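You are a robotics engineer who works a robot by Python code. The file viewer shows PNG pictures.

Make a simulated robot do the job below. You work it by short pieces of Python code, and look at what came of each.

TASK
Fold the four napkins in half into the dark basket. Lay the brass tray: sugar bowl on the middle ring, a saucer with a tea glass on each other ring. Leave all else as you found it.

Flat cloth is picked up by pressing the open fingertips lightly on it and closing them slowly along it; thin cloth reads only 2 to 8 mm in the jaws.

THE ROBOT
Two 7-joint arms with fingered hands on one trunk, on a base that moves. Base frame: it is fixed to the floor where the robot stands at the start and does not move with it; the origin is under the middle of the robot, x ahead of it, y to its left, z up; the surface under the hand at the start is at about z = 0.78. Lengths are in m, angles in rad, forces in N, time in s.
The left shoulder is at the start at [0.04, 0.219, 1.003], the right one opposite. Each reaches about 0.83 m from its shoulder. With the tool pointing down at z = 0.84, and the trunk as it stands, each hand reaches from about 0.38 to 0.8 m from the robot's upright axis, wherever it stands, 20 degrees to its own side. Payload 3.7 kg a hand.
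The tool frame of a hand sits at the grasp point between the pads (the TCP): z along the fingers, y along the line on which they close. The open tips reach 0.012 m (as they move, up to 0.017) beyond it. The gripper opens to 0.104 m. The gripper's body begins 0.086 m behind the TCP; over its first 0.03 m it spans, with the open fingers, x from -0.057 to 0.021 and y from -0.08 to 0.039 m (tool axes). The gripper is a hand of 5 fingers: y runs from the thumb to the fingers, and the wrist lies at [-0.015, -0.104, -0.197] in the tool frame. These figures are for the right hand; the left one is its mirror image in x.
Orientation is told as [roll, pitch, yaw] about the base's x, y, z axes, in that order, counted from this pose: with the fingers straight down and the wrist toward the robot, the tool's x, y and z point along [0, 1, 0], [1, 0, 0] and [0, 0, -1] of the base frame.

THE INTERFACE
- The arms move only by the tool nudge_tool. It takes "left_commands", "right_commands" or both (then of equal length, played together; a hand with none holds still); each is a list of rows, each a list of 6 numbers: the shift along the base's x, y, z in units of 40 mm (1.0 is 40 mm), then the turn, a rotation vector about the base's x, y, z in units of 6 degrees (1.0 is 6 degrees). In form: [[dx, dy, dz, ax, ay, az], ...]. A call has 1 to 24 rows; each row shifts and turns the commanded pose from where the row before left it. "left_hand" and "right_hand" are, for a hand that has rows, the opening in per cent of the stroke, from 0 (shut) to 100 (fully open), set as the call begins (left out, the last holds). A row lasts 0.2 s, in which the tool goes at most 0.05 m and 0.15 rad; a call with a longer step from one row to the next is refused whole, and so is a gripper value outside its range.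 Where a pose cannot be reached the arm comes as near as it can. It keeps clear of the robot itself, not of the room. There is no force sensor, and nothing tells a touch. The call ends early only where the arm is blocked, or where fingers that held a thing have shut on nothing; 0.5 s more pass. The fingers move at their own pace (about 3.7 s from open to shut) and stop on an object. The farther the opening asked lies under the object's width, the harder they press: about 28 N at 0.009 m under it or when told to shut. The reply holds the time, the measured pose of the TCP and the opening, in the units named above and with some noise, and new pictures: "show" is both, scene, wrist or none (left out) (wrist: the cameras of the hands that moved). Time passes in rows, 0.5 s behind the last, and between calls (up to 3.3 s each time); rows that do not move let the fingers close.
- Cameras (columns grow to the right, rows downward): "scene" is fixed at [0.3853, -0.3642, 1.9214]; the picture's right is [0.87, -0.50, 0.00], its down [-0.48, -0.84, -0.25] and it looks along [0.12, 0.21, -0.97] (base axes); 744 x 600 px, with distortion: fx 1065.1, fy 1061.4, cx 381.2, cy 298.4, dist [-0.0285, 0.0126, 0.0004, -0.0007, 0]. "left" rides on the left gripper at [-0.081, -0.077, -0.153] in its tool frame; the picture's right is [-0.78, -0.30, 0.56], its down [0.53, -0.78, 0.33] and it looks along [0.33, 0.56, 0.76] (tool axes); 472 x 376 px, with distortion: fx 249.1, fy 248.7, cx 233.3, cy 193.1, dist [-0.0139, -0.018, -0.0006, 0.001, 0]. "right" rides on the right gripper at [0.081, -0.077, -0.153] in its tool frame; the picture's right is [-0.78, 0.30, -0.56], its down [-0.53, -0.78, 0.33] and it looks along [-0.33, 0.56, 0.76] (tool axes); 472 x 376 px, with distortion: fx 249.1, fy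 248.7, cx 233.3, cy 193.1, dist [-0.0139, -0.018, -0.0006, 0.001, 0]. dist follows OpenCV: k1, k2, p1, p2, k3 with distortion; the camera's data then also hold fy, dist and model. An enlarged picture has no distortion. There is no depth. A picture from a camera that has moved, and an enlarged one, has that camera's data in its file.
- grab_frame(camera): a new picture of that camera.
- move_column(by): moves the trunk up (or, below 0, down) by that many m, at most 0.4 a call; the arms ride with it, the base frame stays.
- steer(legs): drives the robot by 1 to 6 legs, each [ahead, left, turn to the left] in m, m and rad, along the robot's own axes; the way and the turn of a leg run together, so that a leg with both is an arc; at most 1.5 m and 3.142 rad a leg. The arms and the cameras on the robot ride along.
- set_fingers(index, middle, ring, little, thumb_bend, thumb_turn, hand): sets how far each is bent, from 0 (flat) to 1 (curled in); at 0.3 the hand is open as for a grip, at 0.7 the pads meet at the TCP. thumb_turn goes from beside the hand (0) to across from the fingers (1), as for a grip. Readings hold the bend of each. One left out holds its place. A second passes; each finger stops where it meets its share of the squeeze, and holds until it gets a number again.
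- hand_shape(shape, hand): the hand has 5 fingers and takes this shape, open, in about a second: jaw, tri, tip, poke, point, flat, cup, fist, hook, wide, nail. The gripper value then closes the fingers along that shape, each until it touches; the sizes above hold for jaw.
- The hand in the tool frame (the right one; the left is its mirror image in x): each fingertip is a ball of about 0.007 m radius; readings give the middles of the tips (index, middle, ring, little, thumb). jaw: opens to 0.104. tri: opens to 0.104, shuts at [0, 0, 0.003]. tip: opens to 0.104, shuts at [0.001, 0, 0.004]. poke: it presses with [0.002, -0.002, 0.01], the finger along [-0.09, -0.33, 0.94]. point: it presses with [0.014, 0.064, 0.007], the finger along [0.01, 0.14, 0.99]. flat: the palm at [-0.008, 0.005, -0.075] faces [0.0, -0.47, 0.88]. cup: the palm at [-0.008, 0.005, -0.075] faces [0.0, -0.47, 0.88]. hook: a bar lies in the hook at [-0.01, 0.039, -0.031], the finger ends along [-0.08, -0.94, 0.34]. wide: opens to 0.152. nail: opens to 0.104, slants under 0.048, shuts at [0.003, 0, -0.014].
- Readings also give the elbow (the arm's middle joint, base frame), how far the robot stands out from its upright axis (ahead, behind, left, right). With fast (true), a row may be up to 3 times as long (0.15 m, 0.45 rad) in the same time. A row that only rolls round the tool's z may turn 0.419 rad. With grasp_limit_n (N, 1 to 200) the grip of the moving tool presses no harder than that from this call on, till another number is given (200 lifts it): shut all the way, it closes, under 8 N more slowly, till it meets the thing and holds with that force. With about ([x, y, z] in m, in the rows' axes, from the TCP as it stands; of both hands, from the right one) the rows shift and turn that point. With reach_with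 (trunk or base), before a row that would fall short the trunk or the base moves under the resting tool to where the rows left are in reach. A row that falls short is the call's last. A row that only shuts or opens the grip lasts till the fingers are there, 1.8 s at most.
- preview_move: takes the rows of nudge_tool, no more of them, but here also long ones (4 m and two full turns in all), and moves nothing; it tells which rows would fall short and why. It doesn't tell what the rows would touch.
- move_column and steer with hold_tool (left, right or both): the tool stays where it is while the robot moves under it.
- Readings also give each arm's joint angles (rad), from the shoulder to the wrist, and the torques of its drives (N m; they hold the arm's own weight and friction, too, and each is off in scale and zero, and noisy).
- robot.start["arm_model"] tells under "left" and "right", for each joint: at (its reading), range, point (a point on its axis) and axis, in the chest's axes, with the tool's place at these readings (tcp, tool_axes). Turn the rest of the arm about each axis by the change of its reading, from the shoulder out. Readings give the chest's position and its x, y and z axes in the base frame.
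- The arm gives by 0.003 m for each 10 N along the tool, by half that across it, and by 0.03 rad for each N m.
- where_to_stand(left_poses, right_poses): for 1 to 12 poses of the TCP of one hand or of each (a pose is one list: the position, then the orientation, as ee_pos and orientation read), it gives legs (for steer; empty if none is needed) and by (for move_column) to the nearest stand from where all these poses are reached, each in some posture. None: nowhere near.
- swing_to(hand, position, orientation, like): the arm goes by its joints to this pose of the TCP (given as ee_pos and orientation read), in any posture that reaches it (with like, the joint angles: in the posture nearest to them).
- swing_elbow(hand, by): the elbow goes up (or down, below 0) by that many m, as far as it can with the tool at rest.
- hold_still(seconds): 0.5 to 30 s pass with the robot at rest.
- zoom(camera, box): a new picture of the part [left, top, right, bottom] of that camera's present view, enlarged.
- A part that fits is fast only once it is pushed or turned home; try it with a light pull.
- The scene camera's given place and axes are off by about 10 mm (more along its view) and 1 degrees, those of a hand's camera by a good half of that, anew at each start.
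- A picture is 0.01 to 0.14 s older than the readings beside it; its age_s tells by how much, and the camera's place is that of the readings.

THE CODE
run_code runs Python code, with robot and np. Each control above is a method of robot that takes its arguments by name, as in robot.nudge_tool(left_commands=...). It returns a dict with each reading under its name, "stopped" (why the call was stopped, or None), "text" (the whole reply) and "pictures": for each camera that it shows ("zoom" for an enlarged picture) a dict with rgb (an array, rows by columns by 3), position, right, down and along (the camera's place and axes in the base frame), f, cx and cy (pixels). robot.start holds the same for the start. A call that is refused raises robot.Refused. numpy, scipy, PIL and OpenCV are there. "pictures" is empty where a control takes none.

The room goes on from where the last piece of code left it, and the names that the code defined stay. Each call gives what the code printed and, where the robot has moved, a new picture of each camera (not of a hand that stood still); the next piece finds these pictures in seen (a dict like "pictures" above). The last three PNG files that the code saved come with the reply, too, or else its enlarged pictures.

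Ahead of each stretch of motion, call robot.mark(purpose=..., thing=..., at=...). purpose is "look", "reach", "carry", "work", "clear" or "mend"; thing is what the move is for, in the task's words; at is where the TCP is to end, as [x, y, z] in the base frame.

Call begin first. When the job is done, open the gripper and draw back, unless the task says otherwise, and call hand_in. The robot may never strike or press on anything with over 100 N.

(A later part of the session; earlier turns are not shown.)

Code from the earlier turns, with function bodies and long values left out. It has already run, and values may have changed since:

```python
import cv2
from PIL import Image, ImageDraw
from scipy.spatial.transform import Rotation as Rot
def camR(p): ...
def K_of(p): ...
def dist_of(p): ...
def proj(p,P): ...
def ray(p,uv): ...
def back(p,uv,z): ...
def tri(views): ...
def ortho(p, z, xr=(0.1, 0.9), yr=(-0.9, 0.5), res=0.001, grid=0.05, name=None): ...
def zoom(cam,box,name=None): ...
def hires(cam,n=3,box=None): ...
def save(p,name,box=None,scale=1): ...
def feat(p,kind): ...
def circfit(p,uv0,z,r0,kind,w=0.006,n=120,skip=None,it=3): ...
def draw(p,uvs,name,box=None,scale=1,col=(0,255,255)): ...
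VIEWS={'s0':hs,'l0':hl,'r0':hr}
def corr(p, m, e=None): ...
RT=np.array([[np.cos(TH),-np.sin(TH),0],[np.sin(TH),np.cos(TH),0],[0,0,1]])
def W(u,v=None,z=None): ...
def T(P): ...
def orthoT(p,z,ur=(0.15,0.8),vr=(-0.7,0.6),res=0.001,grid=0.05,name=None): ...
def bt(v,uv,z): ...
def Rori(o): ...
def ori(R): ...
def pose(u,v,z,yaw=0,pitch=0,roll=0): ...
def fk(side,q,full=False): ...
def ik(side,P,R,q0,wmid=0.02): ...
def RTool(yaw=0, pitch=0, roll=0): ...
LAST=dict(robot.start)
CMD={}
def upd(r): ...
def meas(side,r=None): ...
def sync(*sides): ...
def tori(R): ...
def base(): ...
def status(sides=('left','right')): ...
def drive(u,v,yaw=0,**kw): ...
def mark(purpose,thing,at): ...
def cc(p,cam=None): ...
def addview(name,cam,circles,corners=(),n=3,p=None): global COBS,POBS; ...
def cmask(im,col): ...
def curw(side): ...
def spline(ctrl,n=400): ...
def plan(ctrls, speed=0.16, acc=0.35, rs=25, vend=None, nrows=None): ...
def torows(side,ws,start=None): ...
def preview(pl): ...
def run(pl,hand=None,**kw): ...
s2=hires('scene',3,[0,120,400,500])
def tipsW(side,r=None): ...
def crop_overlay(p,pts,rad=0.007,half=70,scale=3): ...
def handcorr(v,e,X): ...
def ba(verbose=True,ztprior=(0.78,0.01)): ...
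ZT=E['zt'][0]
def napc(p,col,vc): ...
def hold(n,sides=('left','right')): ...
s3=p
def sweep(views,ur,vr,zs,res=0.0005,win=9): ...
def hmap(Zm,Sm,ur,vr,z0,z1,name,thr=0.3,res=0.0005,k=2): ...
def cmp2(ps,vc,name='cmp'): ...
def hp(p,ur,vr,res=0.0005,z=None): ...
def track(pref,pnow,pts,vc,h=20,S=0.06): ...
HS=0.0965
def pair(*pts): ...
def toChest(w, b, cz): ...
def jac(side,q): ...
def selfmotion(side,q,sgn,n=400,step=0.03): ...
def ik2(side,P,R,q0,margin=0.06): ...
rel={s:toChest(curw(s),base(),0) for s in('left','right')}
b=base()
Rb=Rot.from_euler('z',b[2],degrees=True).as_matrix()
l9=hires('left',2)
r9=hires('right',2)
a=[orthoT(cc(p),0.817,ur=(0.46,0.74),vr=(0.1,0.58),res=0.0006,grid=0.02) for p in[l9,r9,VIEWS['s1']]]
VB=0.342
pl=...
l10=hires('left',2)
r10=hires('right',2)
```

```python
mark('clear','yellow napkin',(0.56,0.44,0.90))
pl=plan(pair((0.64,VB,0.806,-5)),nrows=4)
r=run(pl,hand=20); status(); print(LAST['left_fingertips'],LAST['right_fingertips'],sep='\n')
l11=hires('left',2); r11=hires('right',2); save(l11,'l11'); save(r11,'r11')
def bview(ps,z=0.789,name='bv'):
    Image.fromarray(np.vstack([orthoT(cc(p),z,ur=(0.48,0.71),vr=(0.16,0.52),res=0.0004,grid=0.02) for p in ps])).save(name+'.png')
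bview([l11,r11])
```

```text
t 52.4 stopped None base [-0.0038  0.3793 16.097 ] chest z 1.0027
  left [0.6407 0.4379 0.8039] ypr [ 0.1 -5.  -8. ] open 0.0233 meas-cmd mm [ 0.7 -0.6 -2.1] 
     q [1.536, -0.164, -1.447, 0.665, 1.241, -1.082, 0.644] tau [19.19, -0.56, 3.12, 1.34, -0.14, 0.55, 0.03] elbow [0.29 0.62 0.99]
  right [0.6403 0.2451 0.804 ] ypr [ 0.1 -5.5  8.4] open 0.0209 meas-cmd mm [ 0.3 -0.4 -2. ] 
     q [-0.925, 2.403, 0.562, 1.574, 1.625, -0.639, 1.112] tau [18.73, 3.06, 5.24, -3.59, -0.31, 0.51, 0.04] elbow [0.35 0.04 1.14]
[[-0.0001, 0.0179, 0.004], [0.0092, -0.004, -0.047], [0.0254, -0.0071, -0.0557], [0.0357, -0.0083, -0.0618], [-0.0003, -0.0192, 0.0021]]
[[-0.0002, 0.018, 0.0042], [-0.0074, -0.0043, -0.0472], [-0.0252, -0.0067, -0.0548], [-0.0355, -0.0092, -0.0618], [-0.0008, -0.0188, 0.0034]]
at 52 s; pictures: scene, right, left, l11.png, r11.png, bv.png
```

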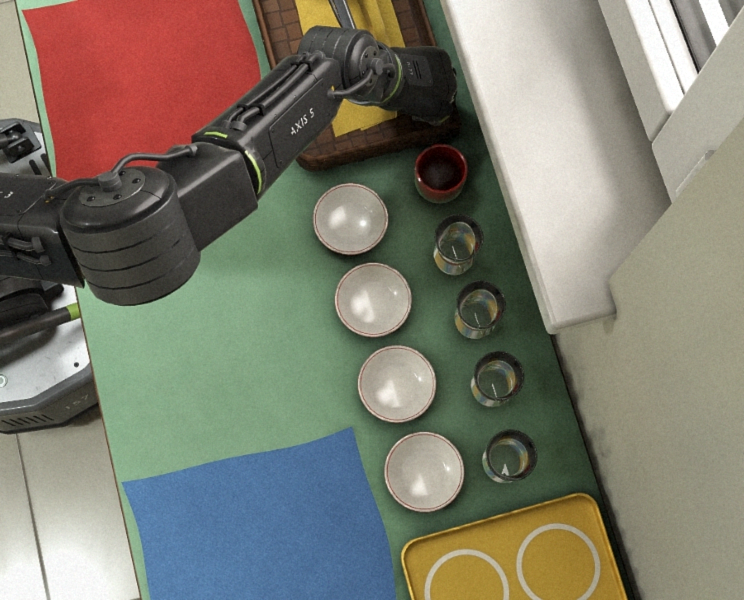

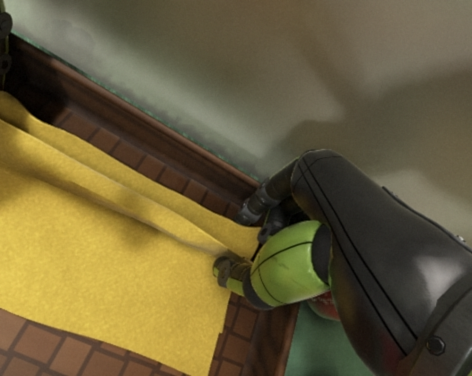

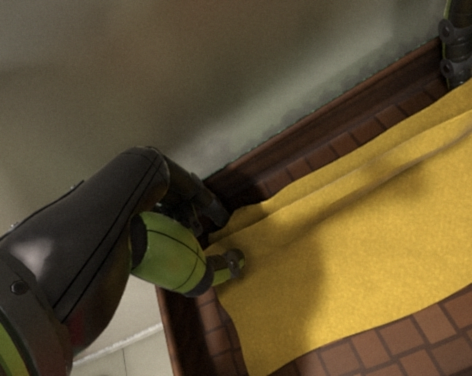

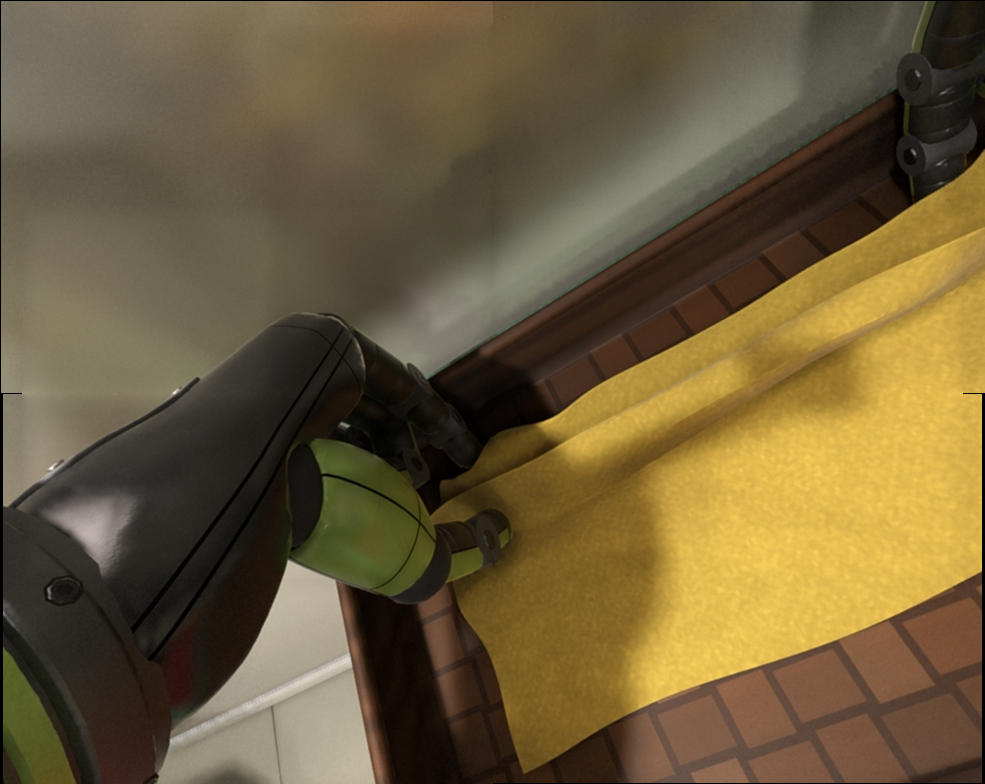

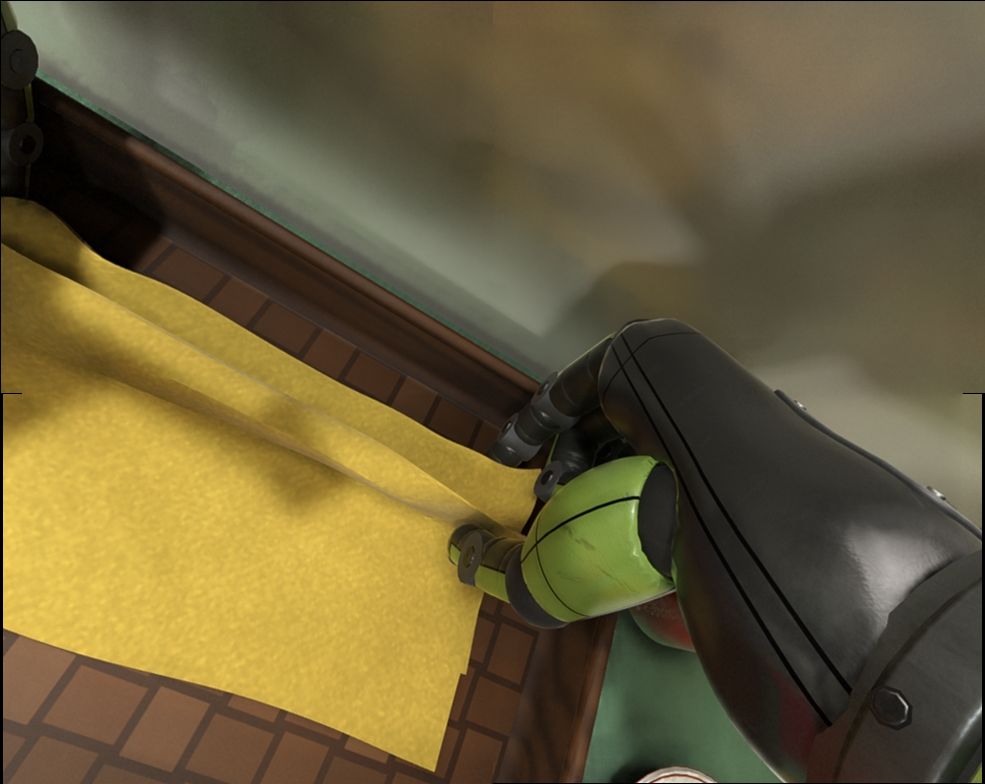

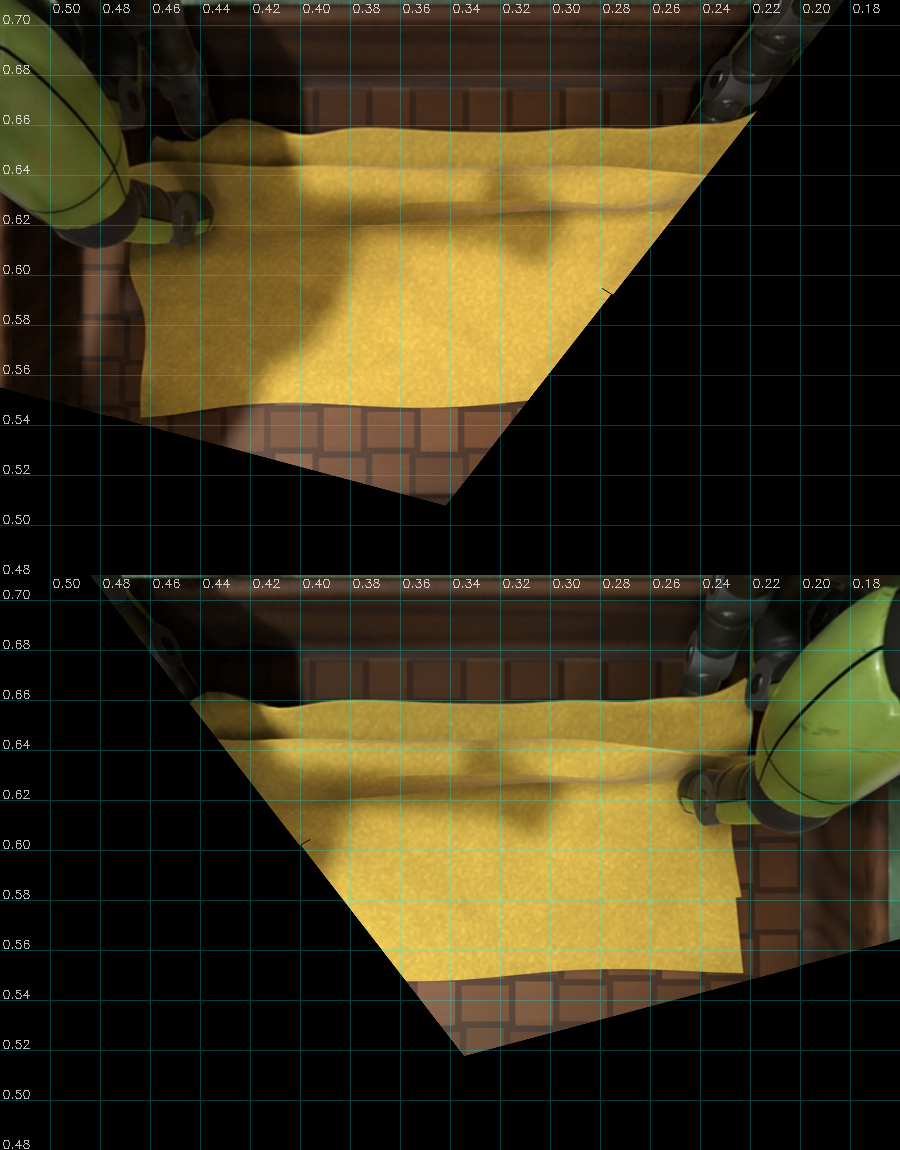

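```python
def prof(pref,pnow,us,v0,hv=0.03,hu=0.003,S=0.02,z=None):
    res=0.00025; ur=(0.15,0.56); vr=(v0-0.06,v0+0.06)
    def g(p):
        x=np.log(cv2.cvtColor(orthoT(p,ZT,ur=ur,vr=vr,res=res,grid=0),cv2.COLOR_RGB2GRAY).astype(np.float32)+5)
        return np.clip(cv2.GaussianBlur(x,(0,0),1.6)-cv2.GaussianBlur(x,(0,0),7),-0.04,0.04)
    A,B=g(pref),g(pnow); a=int(hu/res); b=int(hv/res); s=int(S/res); j=int(0.06/res); sv=40
    for u in us:
        i=int(round((ur[1]-u)/res)); m=cv2.matchTemplate(A[i-s-a:i+s+a+1,j-sv-b:j+sv+b+1],B[i-a:i+a+1,j-b:j+b+1],cv2.TM_CCOEFF_NORMED); _,mx,_,l=cv2.minMaxLoc(m)
        print('u %.3f was %.4f du %5.2f dv %5.2f sc %.2f'%(u,u-(l[1]-s)*res,(l[1]-s)*res*1000,(l[0]-sv)*res*1000,mx))
prof(cc(s2),cc(s3),np.arange(0.26,0.47,0.005),0.06,hv=0.02)
```

```text
u 0.260 was 0.2560 du  4.00 dv -1.25 sc 0.85
u 0.265 was 0.2610 du  4.00 dv -1.25 sc 0.85
u 0.270 was 0.2660 du  4.00 dv -1.25 sc 0.86
u 0.275 was 0.2713 du  3.75 dv -1.00 sc 0.85
u 0.280 was 0.2763 du  3.75 dv -1.00 sc 0.85
u 0.285 was 0.2815 du  3.50 dv -0.75 sc 0.86
u 0.290 was 0.2865 du  3.50 dv -0.75 sc 0.88
u 0.295 was 0.2918 du  3.25 dv -0.75 sc 0.88
u 0.300 was 0.2970 du  3.00 dv -0.50 sc 0.87
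u 0.305 was 0.3023 du  2.75 dv -0.50 sc 0.89
u 0.310 was 0.3073 du  2.75 dv -0.50 sc 0.86
u 0.315 was 0.3128 du  2.25 dv  0.00 sc 0.86
u 0.320 was 0.3185 du  1.50 dv  0.50 sc 0.83
u 0.325 was 0.3240 du  1.00 dv  1.25 sc 0.84
u 0.330 was 0.3298 du  0.25 dv  1.50 sc 0.86
u 0.335 was 0.3350 du  0.00 dv  1.25 sc 0.84
u 0.340 was 0.3403 du -0.25 dv  0.75 sc 0.87
u 0.345 was 0.3458 du -0.75 dv  0.25 sc 0.89
u 0.350 was 0.3510 du -1.00 dv  0.00 sc 0.90
u 0.355 was 0.3563 du -1.25 dv  0.00 sc 0.91
u 0.360 was 0.3615 du -1.50 dv -0.25 sc 0.93
u 0.365 was 0.3668 du -1.75 dv -0.25 sc 0.89
u 0.370 was 0.3723 du -2.25 dv -0.25 sc 0.90
u 0.375 was 0.3775 du -2.50 dv -0.50 sc 0.88
u 0.380 was 0.3828 du -2.75 dv -0.50 sc 0.90
u 0.385 was 0.3880 du -3.00 dv -0.50 sc 0.89
u 0.390 was 0.3933 du -3.25 dv -0.75 sc 0.90
u 0.395 was 0.3985 du -3.50 dv -0.75 sc 0.91
u 0.400 was 0.4038 du -3.75 dv -0.75 sc 0.85
u 0.405 was 0.4088 du -3.75 dv -1.00 sc 0.85
u 0.410 was 0.4140 du -4.00 dv -1.25 sc 0.81
u 0.415 was 0.4193 du -4.25 dv -1.25 sc 0.84
u 0.420 was 0.4245 du -4.50 dv -1.25 sc 0.85
u 0.425 was 0.4295 du -4.50 dv -1.50 sc 0.87
u 0.430 was 0.4348 du -4.75 dv -1.50 sc 0.86
u 0.435 was 0.4398 du -4.75 dv -1.75 sc 0.86
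u 0.440 was 0.4448 du -4.75 dv -1.75 sc 0.85
u 0.445 was 0.4500 du -5.00 dv -2.00 sc 0.85
u 0.450 was 0.4550 du -5.00 dv -2.25 sc 0.85
u 0.455 was 0.4600 du -5.00 dv -2.25 sc 0.84
u 0.460 was 0.4650 du -5.00 dv -2.50 sc 0.80
u 0.465 was 0.4700 du -5.00 dv -2.50 sc 0.81
at 52 s; pictures: none, as the robot has not moved
```

```python
def hp2(p,ur,vr,z,res=0.0004):
    x=np.log(cv2.cvtColor(orthoT(p,z,ur=ur,vr=vr,res=res,grid=0),cv2.COLOR_RGB2GRAY).astype(np.float32)+5)
    return np.clip(cv2.GaussianBlur(x,(0,0),1.2)-cv2.GaussianBlur(x,(0,0),5),-0.04,0.04)
REFY=hp2(cc(s2),(0.2,0.52),(-0.1,0.22),ZT)
def matpos(REF,refv1,p,u,v,z,hu=0.005,hv=0.018,flip=False,su=(1.0,)):
    res=0.0004; t0=hp2(p,(u-hu-0.004,u+hu+0.004),(v-hv-0.004,v+hv+0.004),z)[10:-10,10:-10]; best=(-1,)
    for k in su:
        t=cv2.resize(t0,None,fx=1,fy=k)
        if flip: t=t[::-1].copy()
        m=cv2.matchTemplate(REF,t,cv2.TM_CCOEFF_NORMED); _,mx,_,l=cv2.minMaxLoc(m)
        if mx>best[0]: best=(mx,0.52-(l[1]+t.shape[0]/2)*res,refv1-(l[0]+t.shape[1]/2)*res,k)
    return best
l11=hires('left',4,[200,90,472,376]); r11=hires('right',4,[0,90,272,376])
for p,v in[(l11,0.37),(r11,0.29)]:
    for u in(0.558,0.57,0.585,0.60,0.612,0.636,0.652):
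        z=0.790 if u<0.62 else 0.80
        b=matpos(REFY,0.22,cc(p),u,v,z,su=(0.7,0.8,0.9,1.0,1.1,1.25,1.4)); print(v,u,'score %.2f material u %.4f (rel %.3f) v %.4f scale %.2f'%(b[0],b[1],b[1]-0.358,b[2],b[3]))
zoom('right',[180,200,300,376],'z1'); zoom('left',[180,190,300,376],'z2')
```

```text
0.37 0.558 score 0.33 material u 0.4768 (rel 0.119) v 0.0458 scale 0.70
0.37 0.57 score 0.72 material u 0.2602 (rel -0.098) v 0.0890 scale 1.10
0.37 0.585 score 0.67 material u 0.2760 (rel -0.082) v 0.0882 scale 1.00
0.37 0.6 score 0.64 material u 0.2916 (rel -0.066) v 0.0870 scale 1.00
0.37 0.612 score 0.45 material u 0.3326 (rel -0.025) v -0.0454 scale 0.80
0.37 0.636 score 0.73 material u 0.2058 (rel -0.152) v 0.1246 scale 0.90
0.37 0.652 score 0.88 material u 0.4864 (rel 0.128) v 0.0626 scale 0.70
0.29 0.558 score 0.78 material u 0.3842 (rel 0.026) v -0.0318 scale 0.80
0.29 0.57 score 0.39 material u 0.2412 (rel -0.117) v 0.0126 scale 0.70
0.29 0.585 score 0.39 material u 0.4286 (rel 0.071) v 0.0454 scale 0.80
0.29 0.6 score 0.36 material u 0.5164 (rel 0.158) v 0.0298 scale 0.70
0.29 0.612 score 0.53 material u 0.5012 (rel 0.143) v 0.0826 scale 0.70
0.29 0.636 score 0.68 material u 0.2194 (rel -0.139) v 0.1370 scale 0.90
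0.29 0.652 score 0.86 material u 0.4852 (rel 0.127) v 0.0614 scale 0.70
at 52 s; pictures: z1.png, z2.png
```

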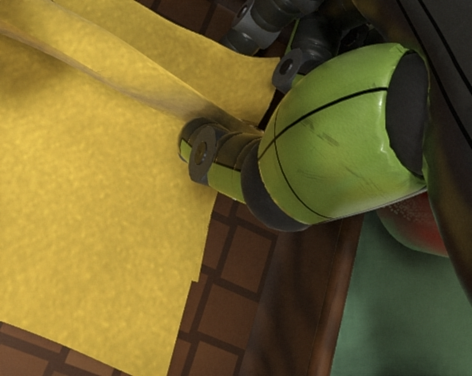

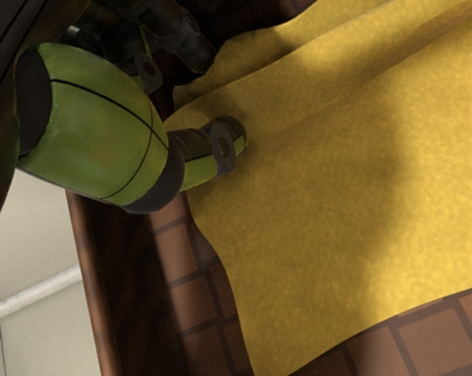

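```python
mark('work','yellow napkin',(0.648,0.4385,0.805))
r=run(plan(pair((0.648,VB,0.805,-5)),nrows=3),hand=10); status(); print(LAST['left_fingertips'],LAST['right_fingertips'],sep='\n')
l12=hires('left',2); r12=hires('right',2); save(l12,'l12'); save(r12,'r12'); bview([l12,r12])
```

```text
t 54.2 stopped None base [-0.0038  0.3793 16.097 ] chest z 1.0027
  left [0.6487 0.4371 0.803 ] ypr [ 0.1 -5.  -8. ] open 0.0068 meas-cmd mm [ 0.7 -1.4 -2. ] 
     q [1.536, -0.216, -1.431, 0.555, 1.255, -1.068, 0.579] tau [19.85, -0.39, 2.78, 1.32, -0.07, 0.54, 0.02] elbow [0.29 0.6  1.  ]
  right [0.6474 0.245  0.8035] ypr [ 0.1 -5.5  8.4] open 0.0055 meas-cmd mm [-0.6 -0.5 -1.5] 
     q [-0.946, 2.41, 0.574, 1.539, 1.646, -0.639, 1.082] tau [20.22, 2.33, 5.09, -3.06, -0.33, 0.4, 0.11] elbow [0.35 0.04 1.13]
[[-0.0018, 0.0048, 0.003], [0.0086, -0.0023, -0.0561], [0.0255, -0.006, -0.0631], [0.0358, -0.0066, -0.0679], [0.0016, -0.0108, 0.0015]]
[[0.0002, 0.0075, 0.004], [-0.0073, -0.0026, -0.0539], [-0.0254, -0.0059, -0.0609], [-0.0369, -0.0074, -0.0664], [0.001, -0.0091, 0.0028]]
at 54 s; pictures: scene, right, left, l12.png, r12.png, bv.png
```

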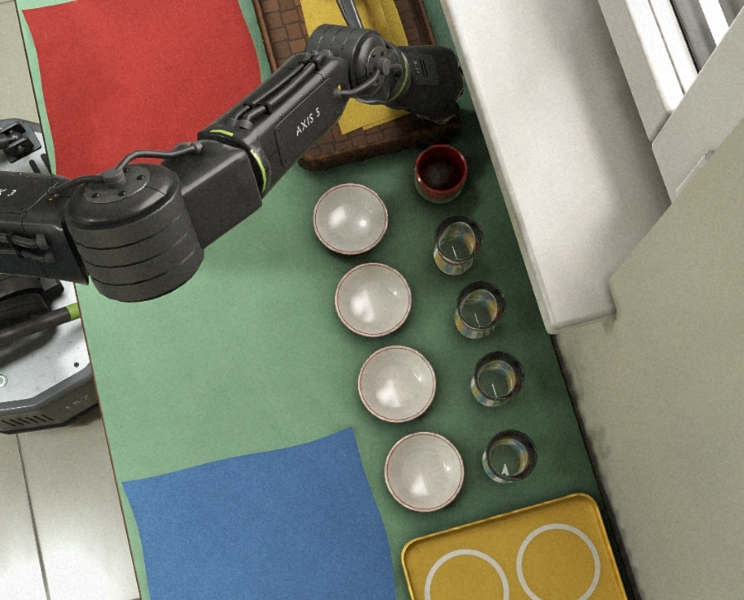

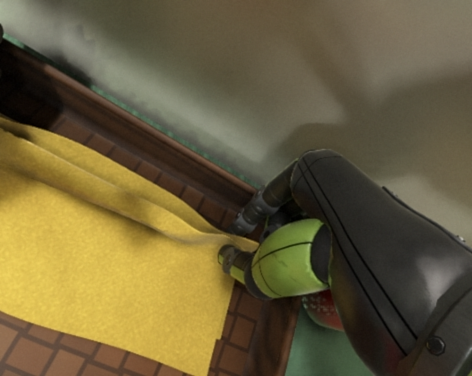

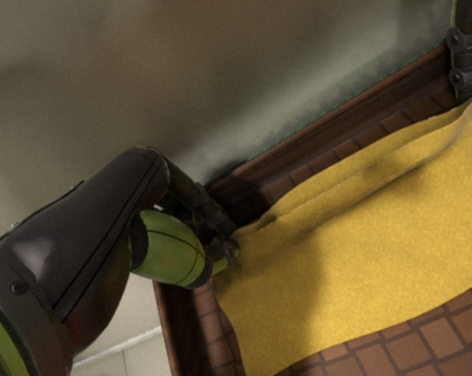

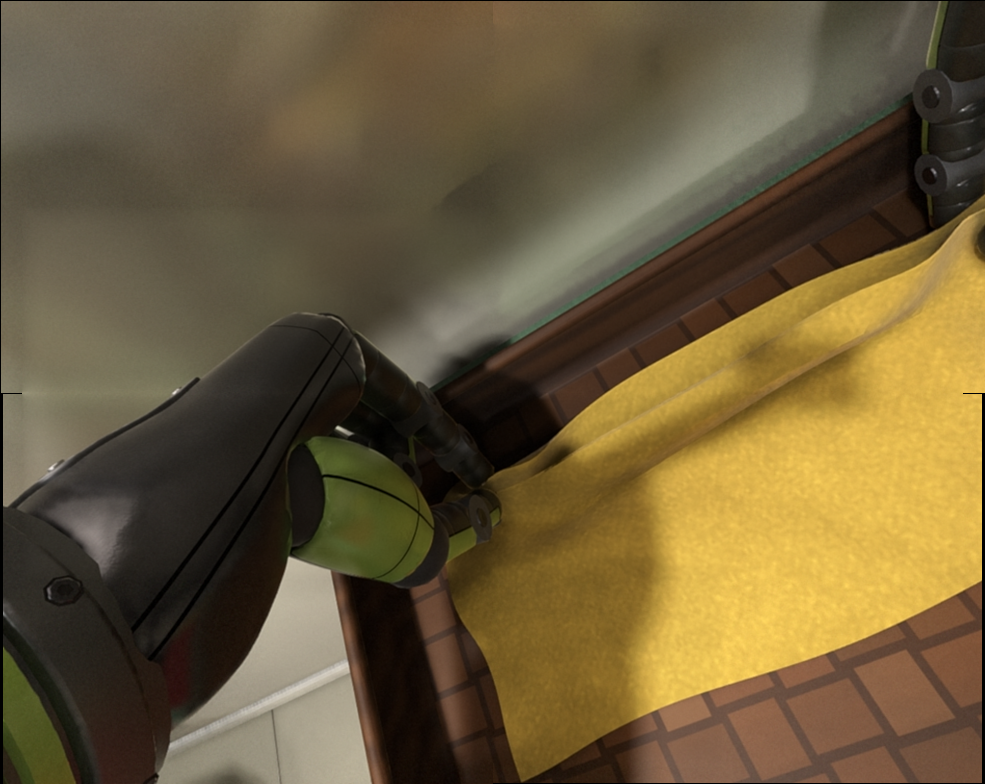

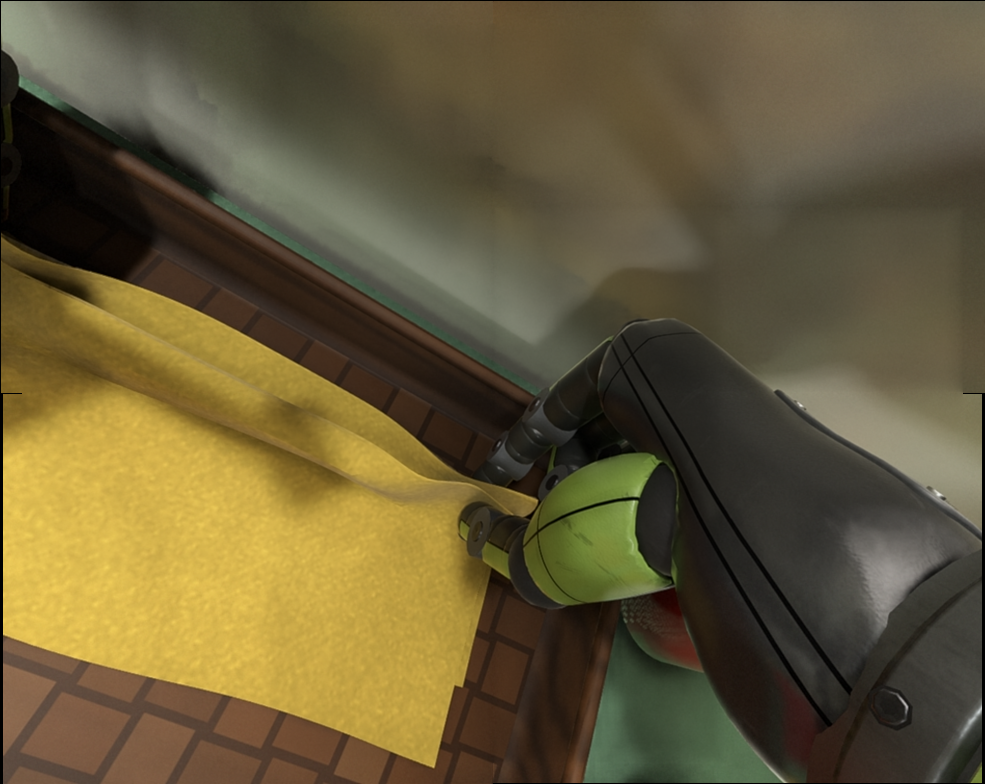

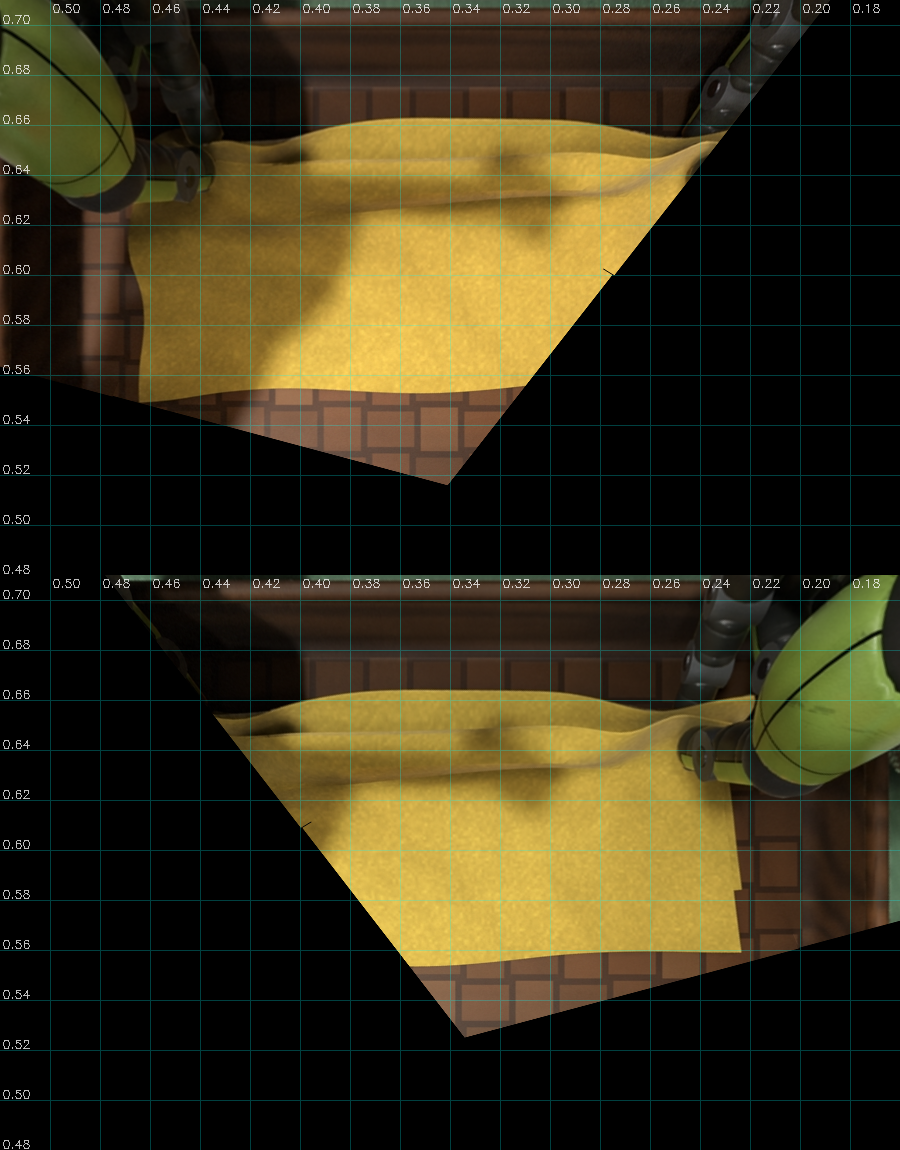

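```python
mark('clear','yellow napkin',(0.50,0.45,0.90))
r=run(hold(1),hand=22)
pl=plan({'left':[(0.648,VB+HS,0.85,0,-3,-8),(0.58,VB+HS+0.005,0.89,0,0,-8),(0.50,0.45,0.90,0,0,-8)],'right':[(0.648,VB-HS,0.85,0,-3,8),(0.58,VB-HS-0.005,0.89,0,0,8),(0.50,0.23,0.90,0,0,8)]},speed=0.14)
preview(pl); r=run(pl); status()
l13=hires('left',3); r13=hires('right',3); save(l13,'l13'); save(r13,'r13'); bview([l13,r13])
```

```text
preview rows 9 : every row is in reach
left fingertips at the last pose, as now bent (base frame): [[0.616, 0.303, 0.894], [0.598, 0.325, 0.944], [0.599, 0.342, 0.95], [0.601, 0.354, 0.955], [0.578, 0.313, 0.895]]
right fingertips at the last pose, as now bent (base frame): [[0.559, 0.093, 0.894], [0.534, 0.084, 0.944], [0.527, 0.067, 0.95], [0.522, 0.055, 0.955], [0.523, 0.102, 0.896]]
t 58.6 stopped None base [-0.0038  0.3793 16.097 ] chest z 1.0021
  left [0.5009 0.4485 0.8978] ypr [ 0.3 -0.3 -8.3] open 0.0246 meas-cmd mm [ 0.9 -1.5 -2.2] 
     q [1.696, 0.258, -1.436, 1.642, 1.175, -1.335, 1.199] tau [16.18, -0.19, 5.72, -0.81, -0.56, 0.43, 0.01] elbow [0.25 0.74 1.04]
  right [0.4995 0.2296 0.899 ] ypr [-0.1 -0.6  8.2] open 0.022 meas-cmd mm [-0.5 -0.4 -1. ] 
     q [-0.33, 2.168, 0.414, 2.19, 1.436, -0.911, 1.391] tau [11.1, 5.83, 5.37, -3.41, -0.57, 0.36, 0.05] elbow [ 0.24 -0.05  1.17]
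at 59 s; pictures: scene, right, left, l13.png, r13.png, bv.png
```

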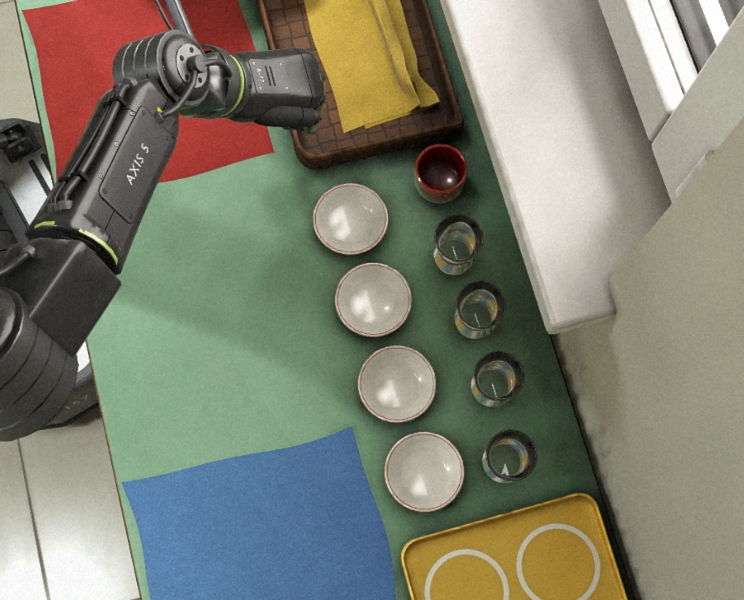

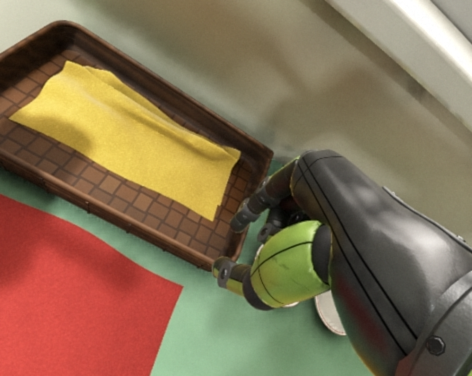

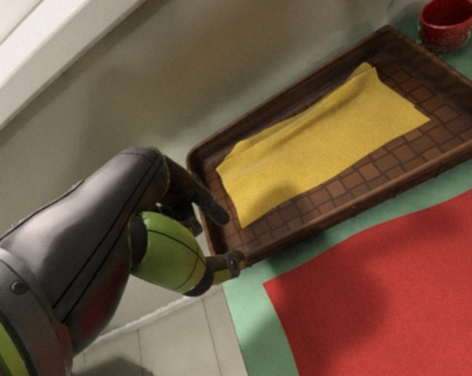

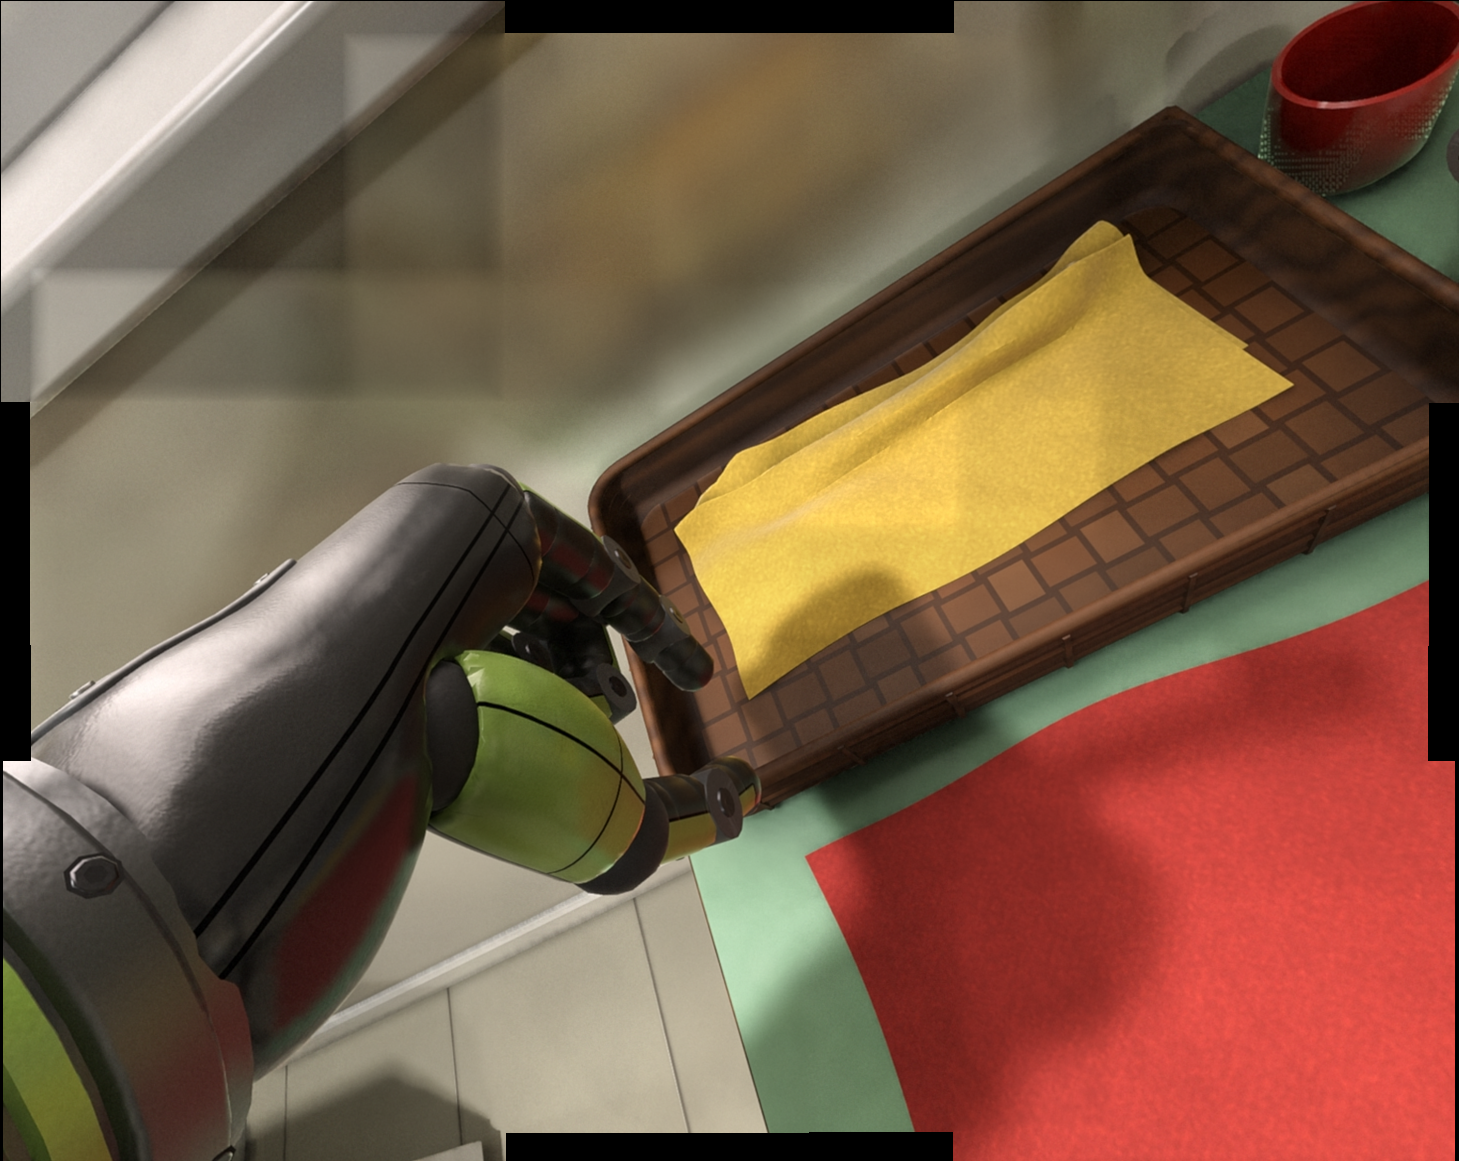

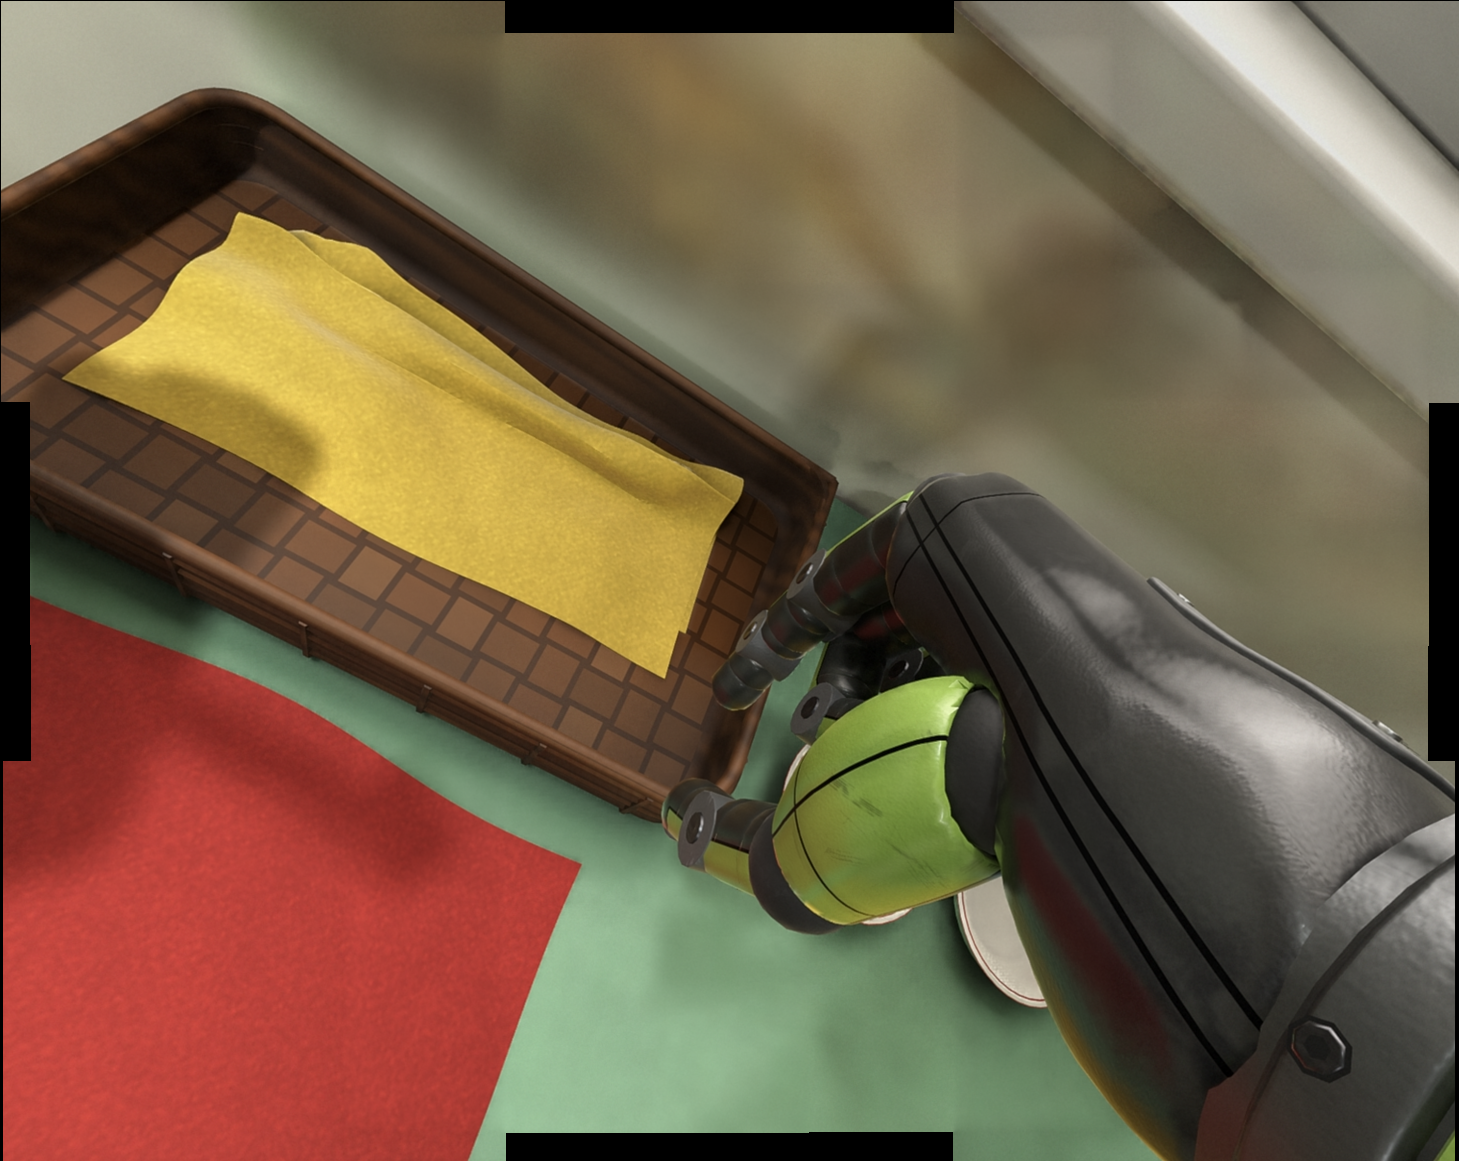

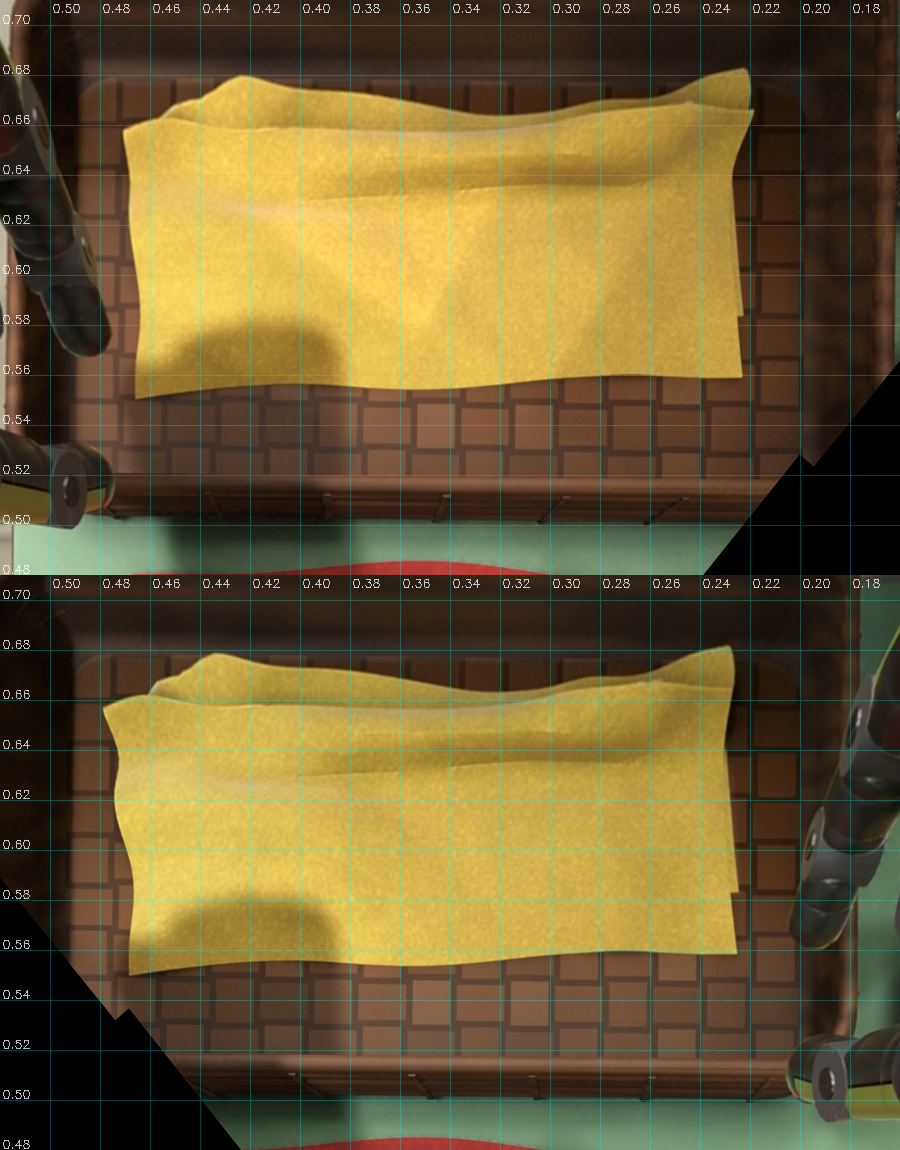

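```python
s13=hires('scene',4,[270,0,470,160]); save(s13,'s13')
def align(pa,pb,z,ur,vr):
    # shift of pb that makes the floor pattern agree
    a=hp2(pa,ur,vr,z); b=hp2(pb,ur,vr,z); (dx,dy),c=cv2.phaseCorrelate(a,b,cv2.createHanningWindow(a.shape[::-1],cv2.CV_32F)); return np.array([dy,dx])*0.0004,c
cl,cr=cc(l13),cc(r13)
d,c=align(cl,cr,0.7856,(0.522,0.55),(0.25,0.42)); print(d,c)
cr2=dict(cr); cr2['position']=cr['position']+W(d[0],d[1],0); print(align(cl,cr2,0.7856,(0.522,0.55),(0.25,0.42)))
Zm,Sm=sweep([cl,cr2],(0.52,0.69),(0.2,0.49),np.arange(0.780,0.825,0.0005),win=7)
hmap(Zm,Sm,(0.52,0.69),(0.2,0.49),0.784,0.814,'sw',thr=0.2)
zoom('right',[0,55,130,150],'z1')
```

```text
[ 0.0007 -0.0029] 0.5684572000807695
(array([-0., -0.]), 0.6025005782582632)
at 59 s; pictures: s13.png, sw.png, z1.png
```

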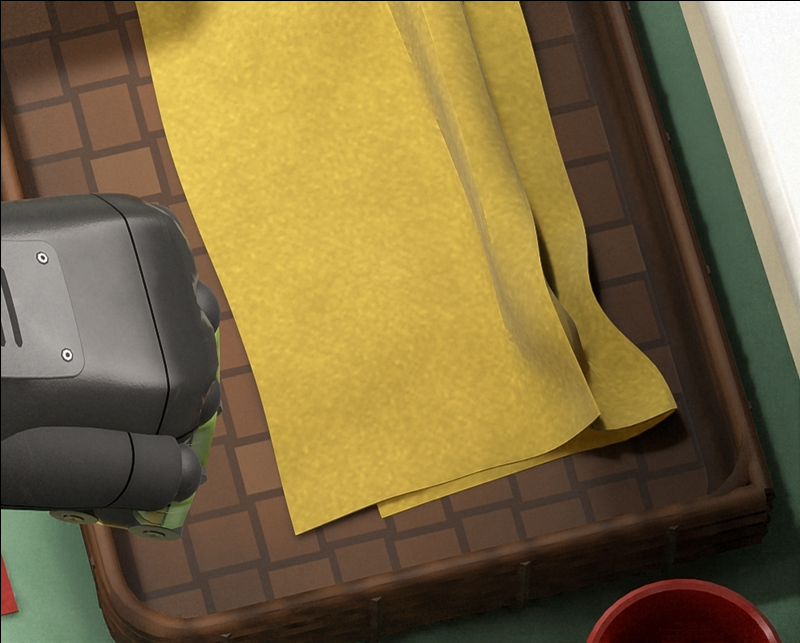

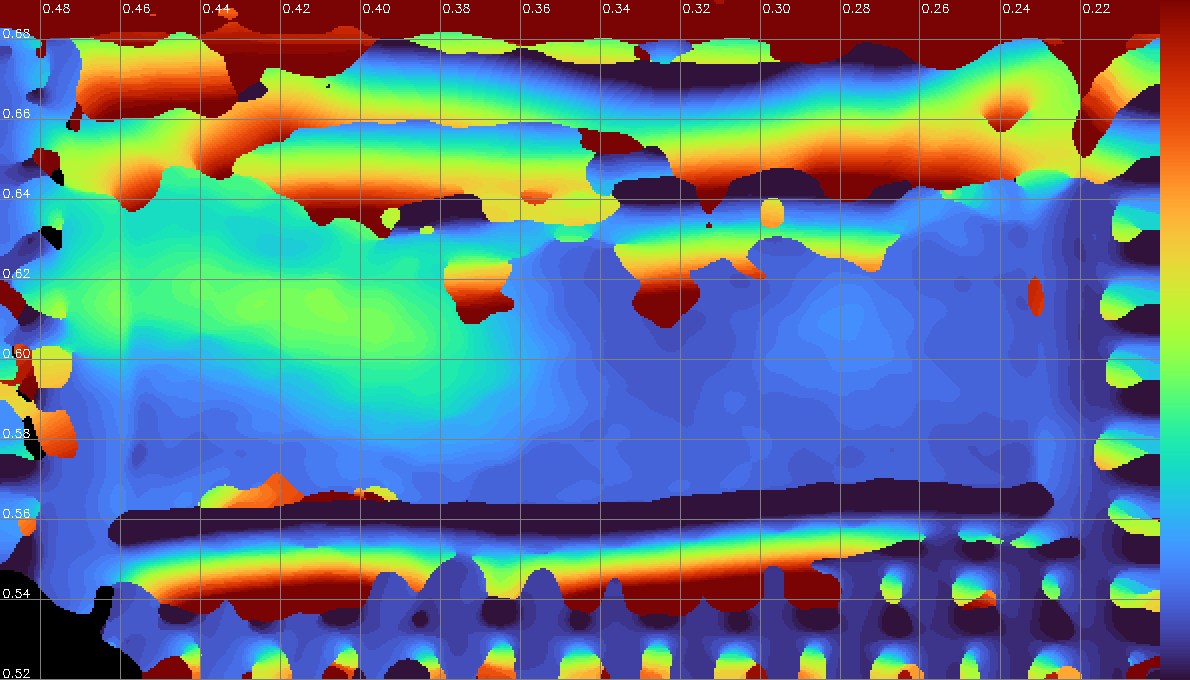

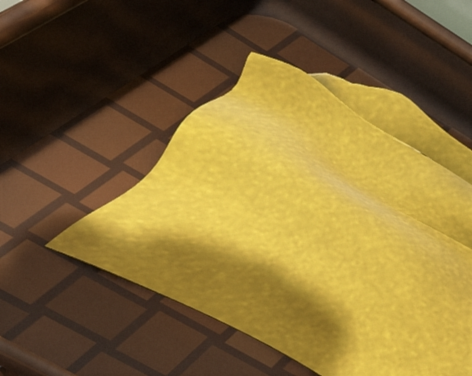

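```python
ims=[]
for z in(0.802,0.808):
    ims.append(np.vstack([orthoT(p,z,ur=(0.6,0.7),vr=(0.2,0.49),res=0.0004,grid=0.02) for p in(cl,cr2,cc(s13))]))
Image.fromarray(np.hstack(ims)).save('bv.png')
```

```text
at 59 s; pictures: bv.png
```

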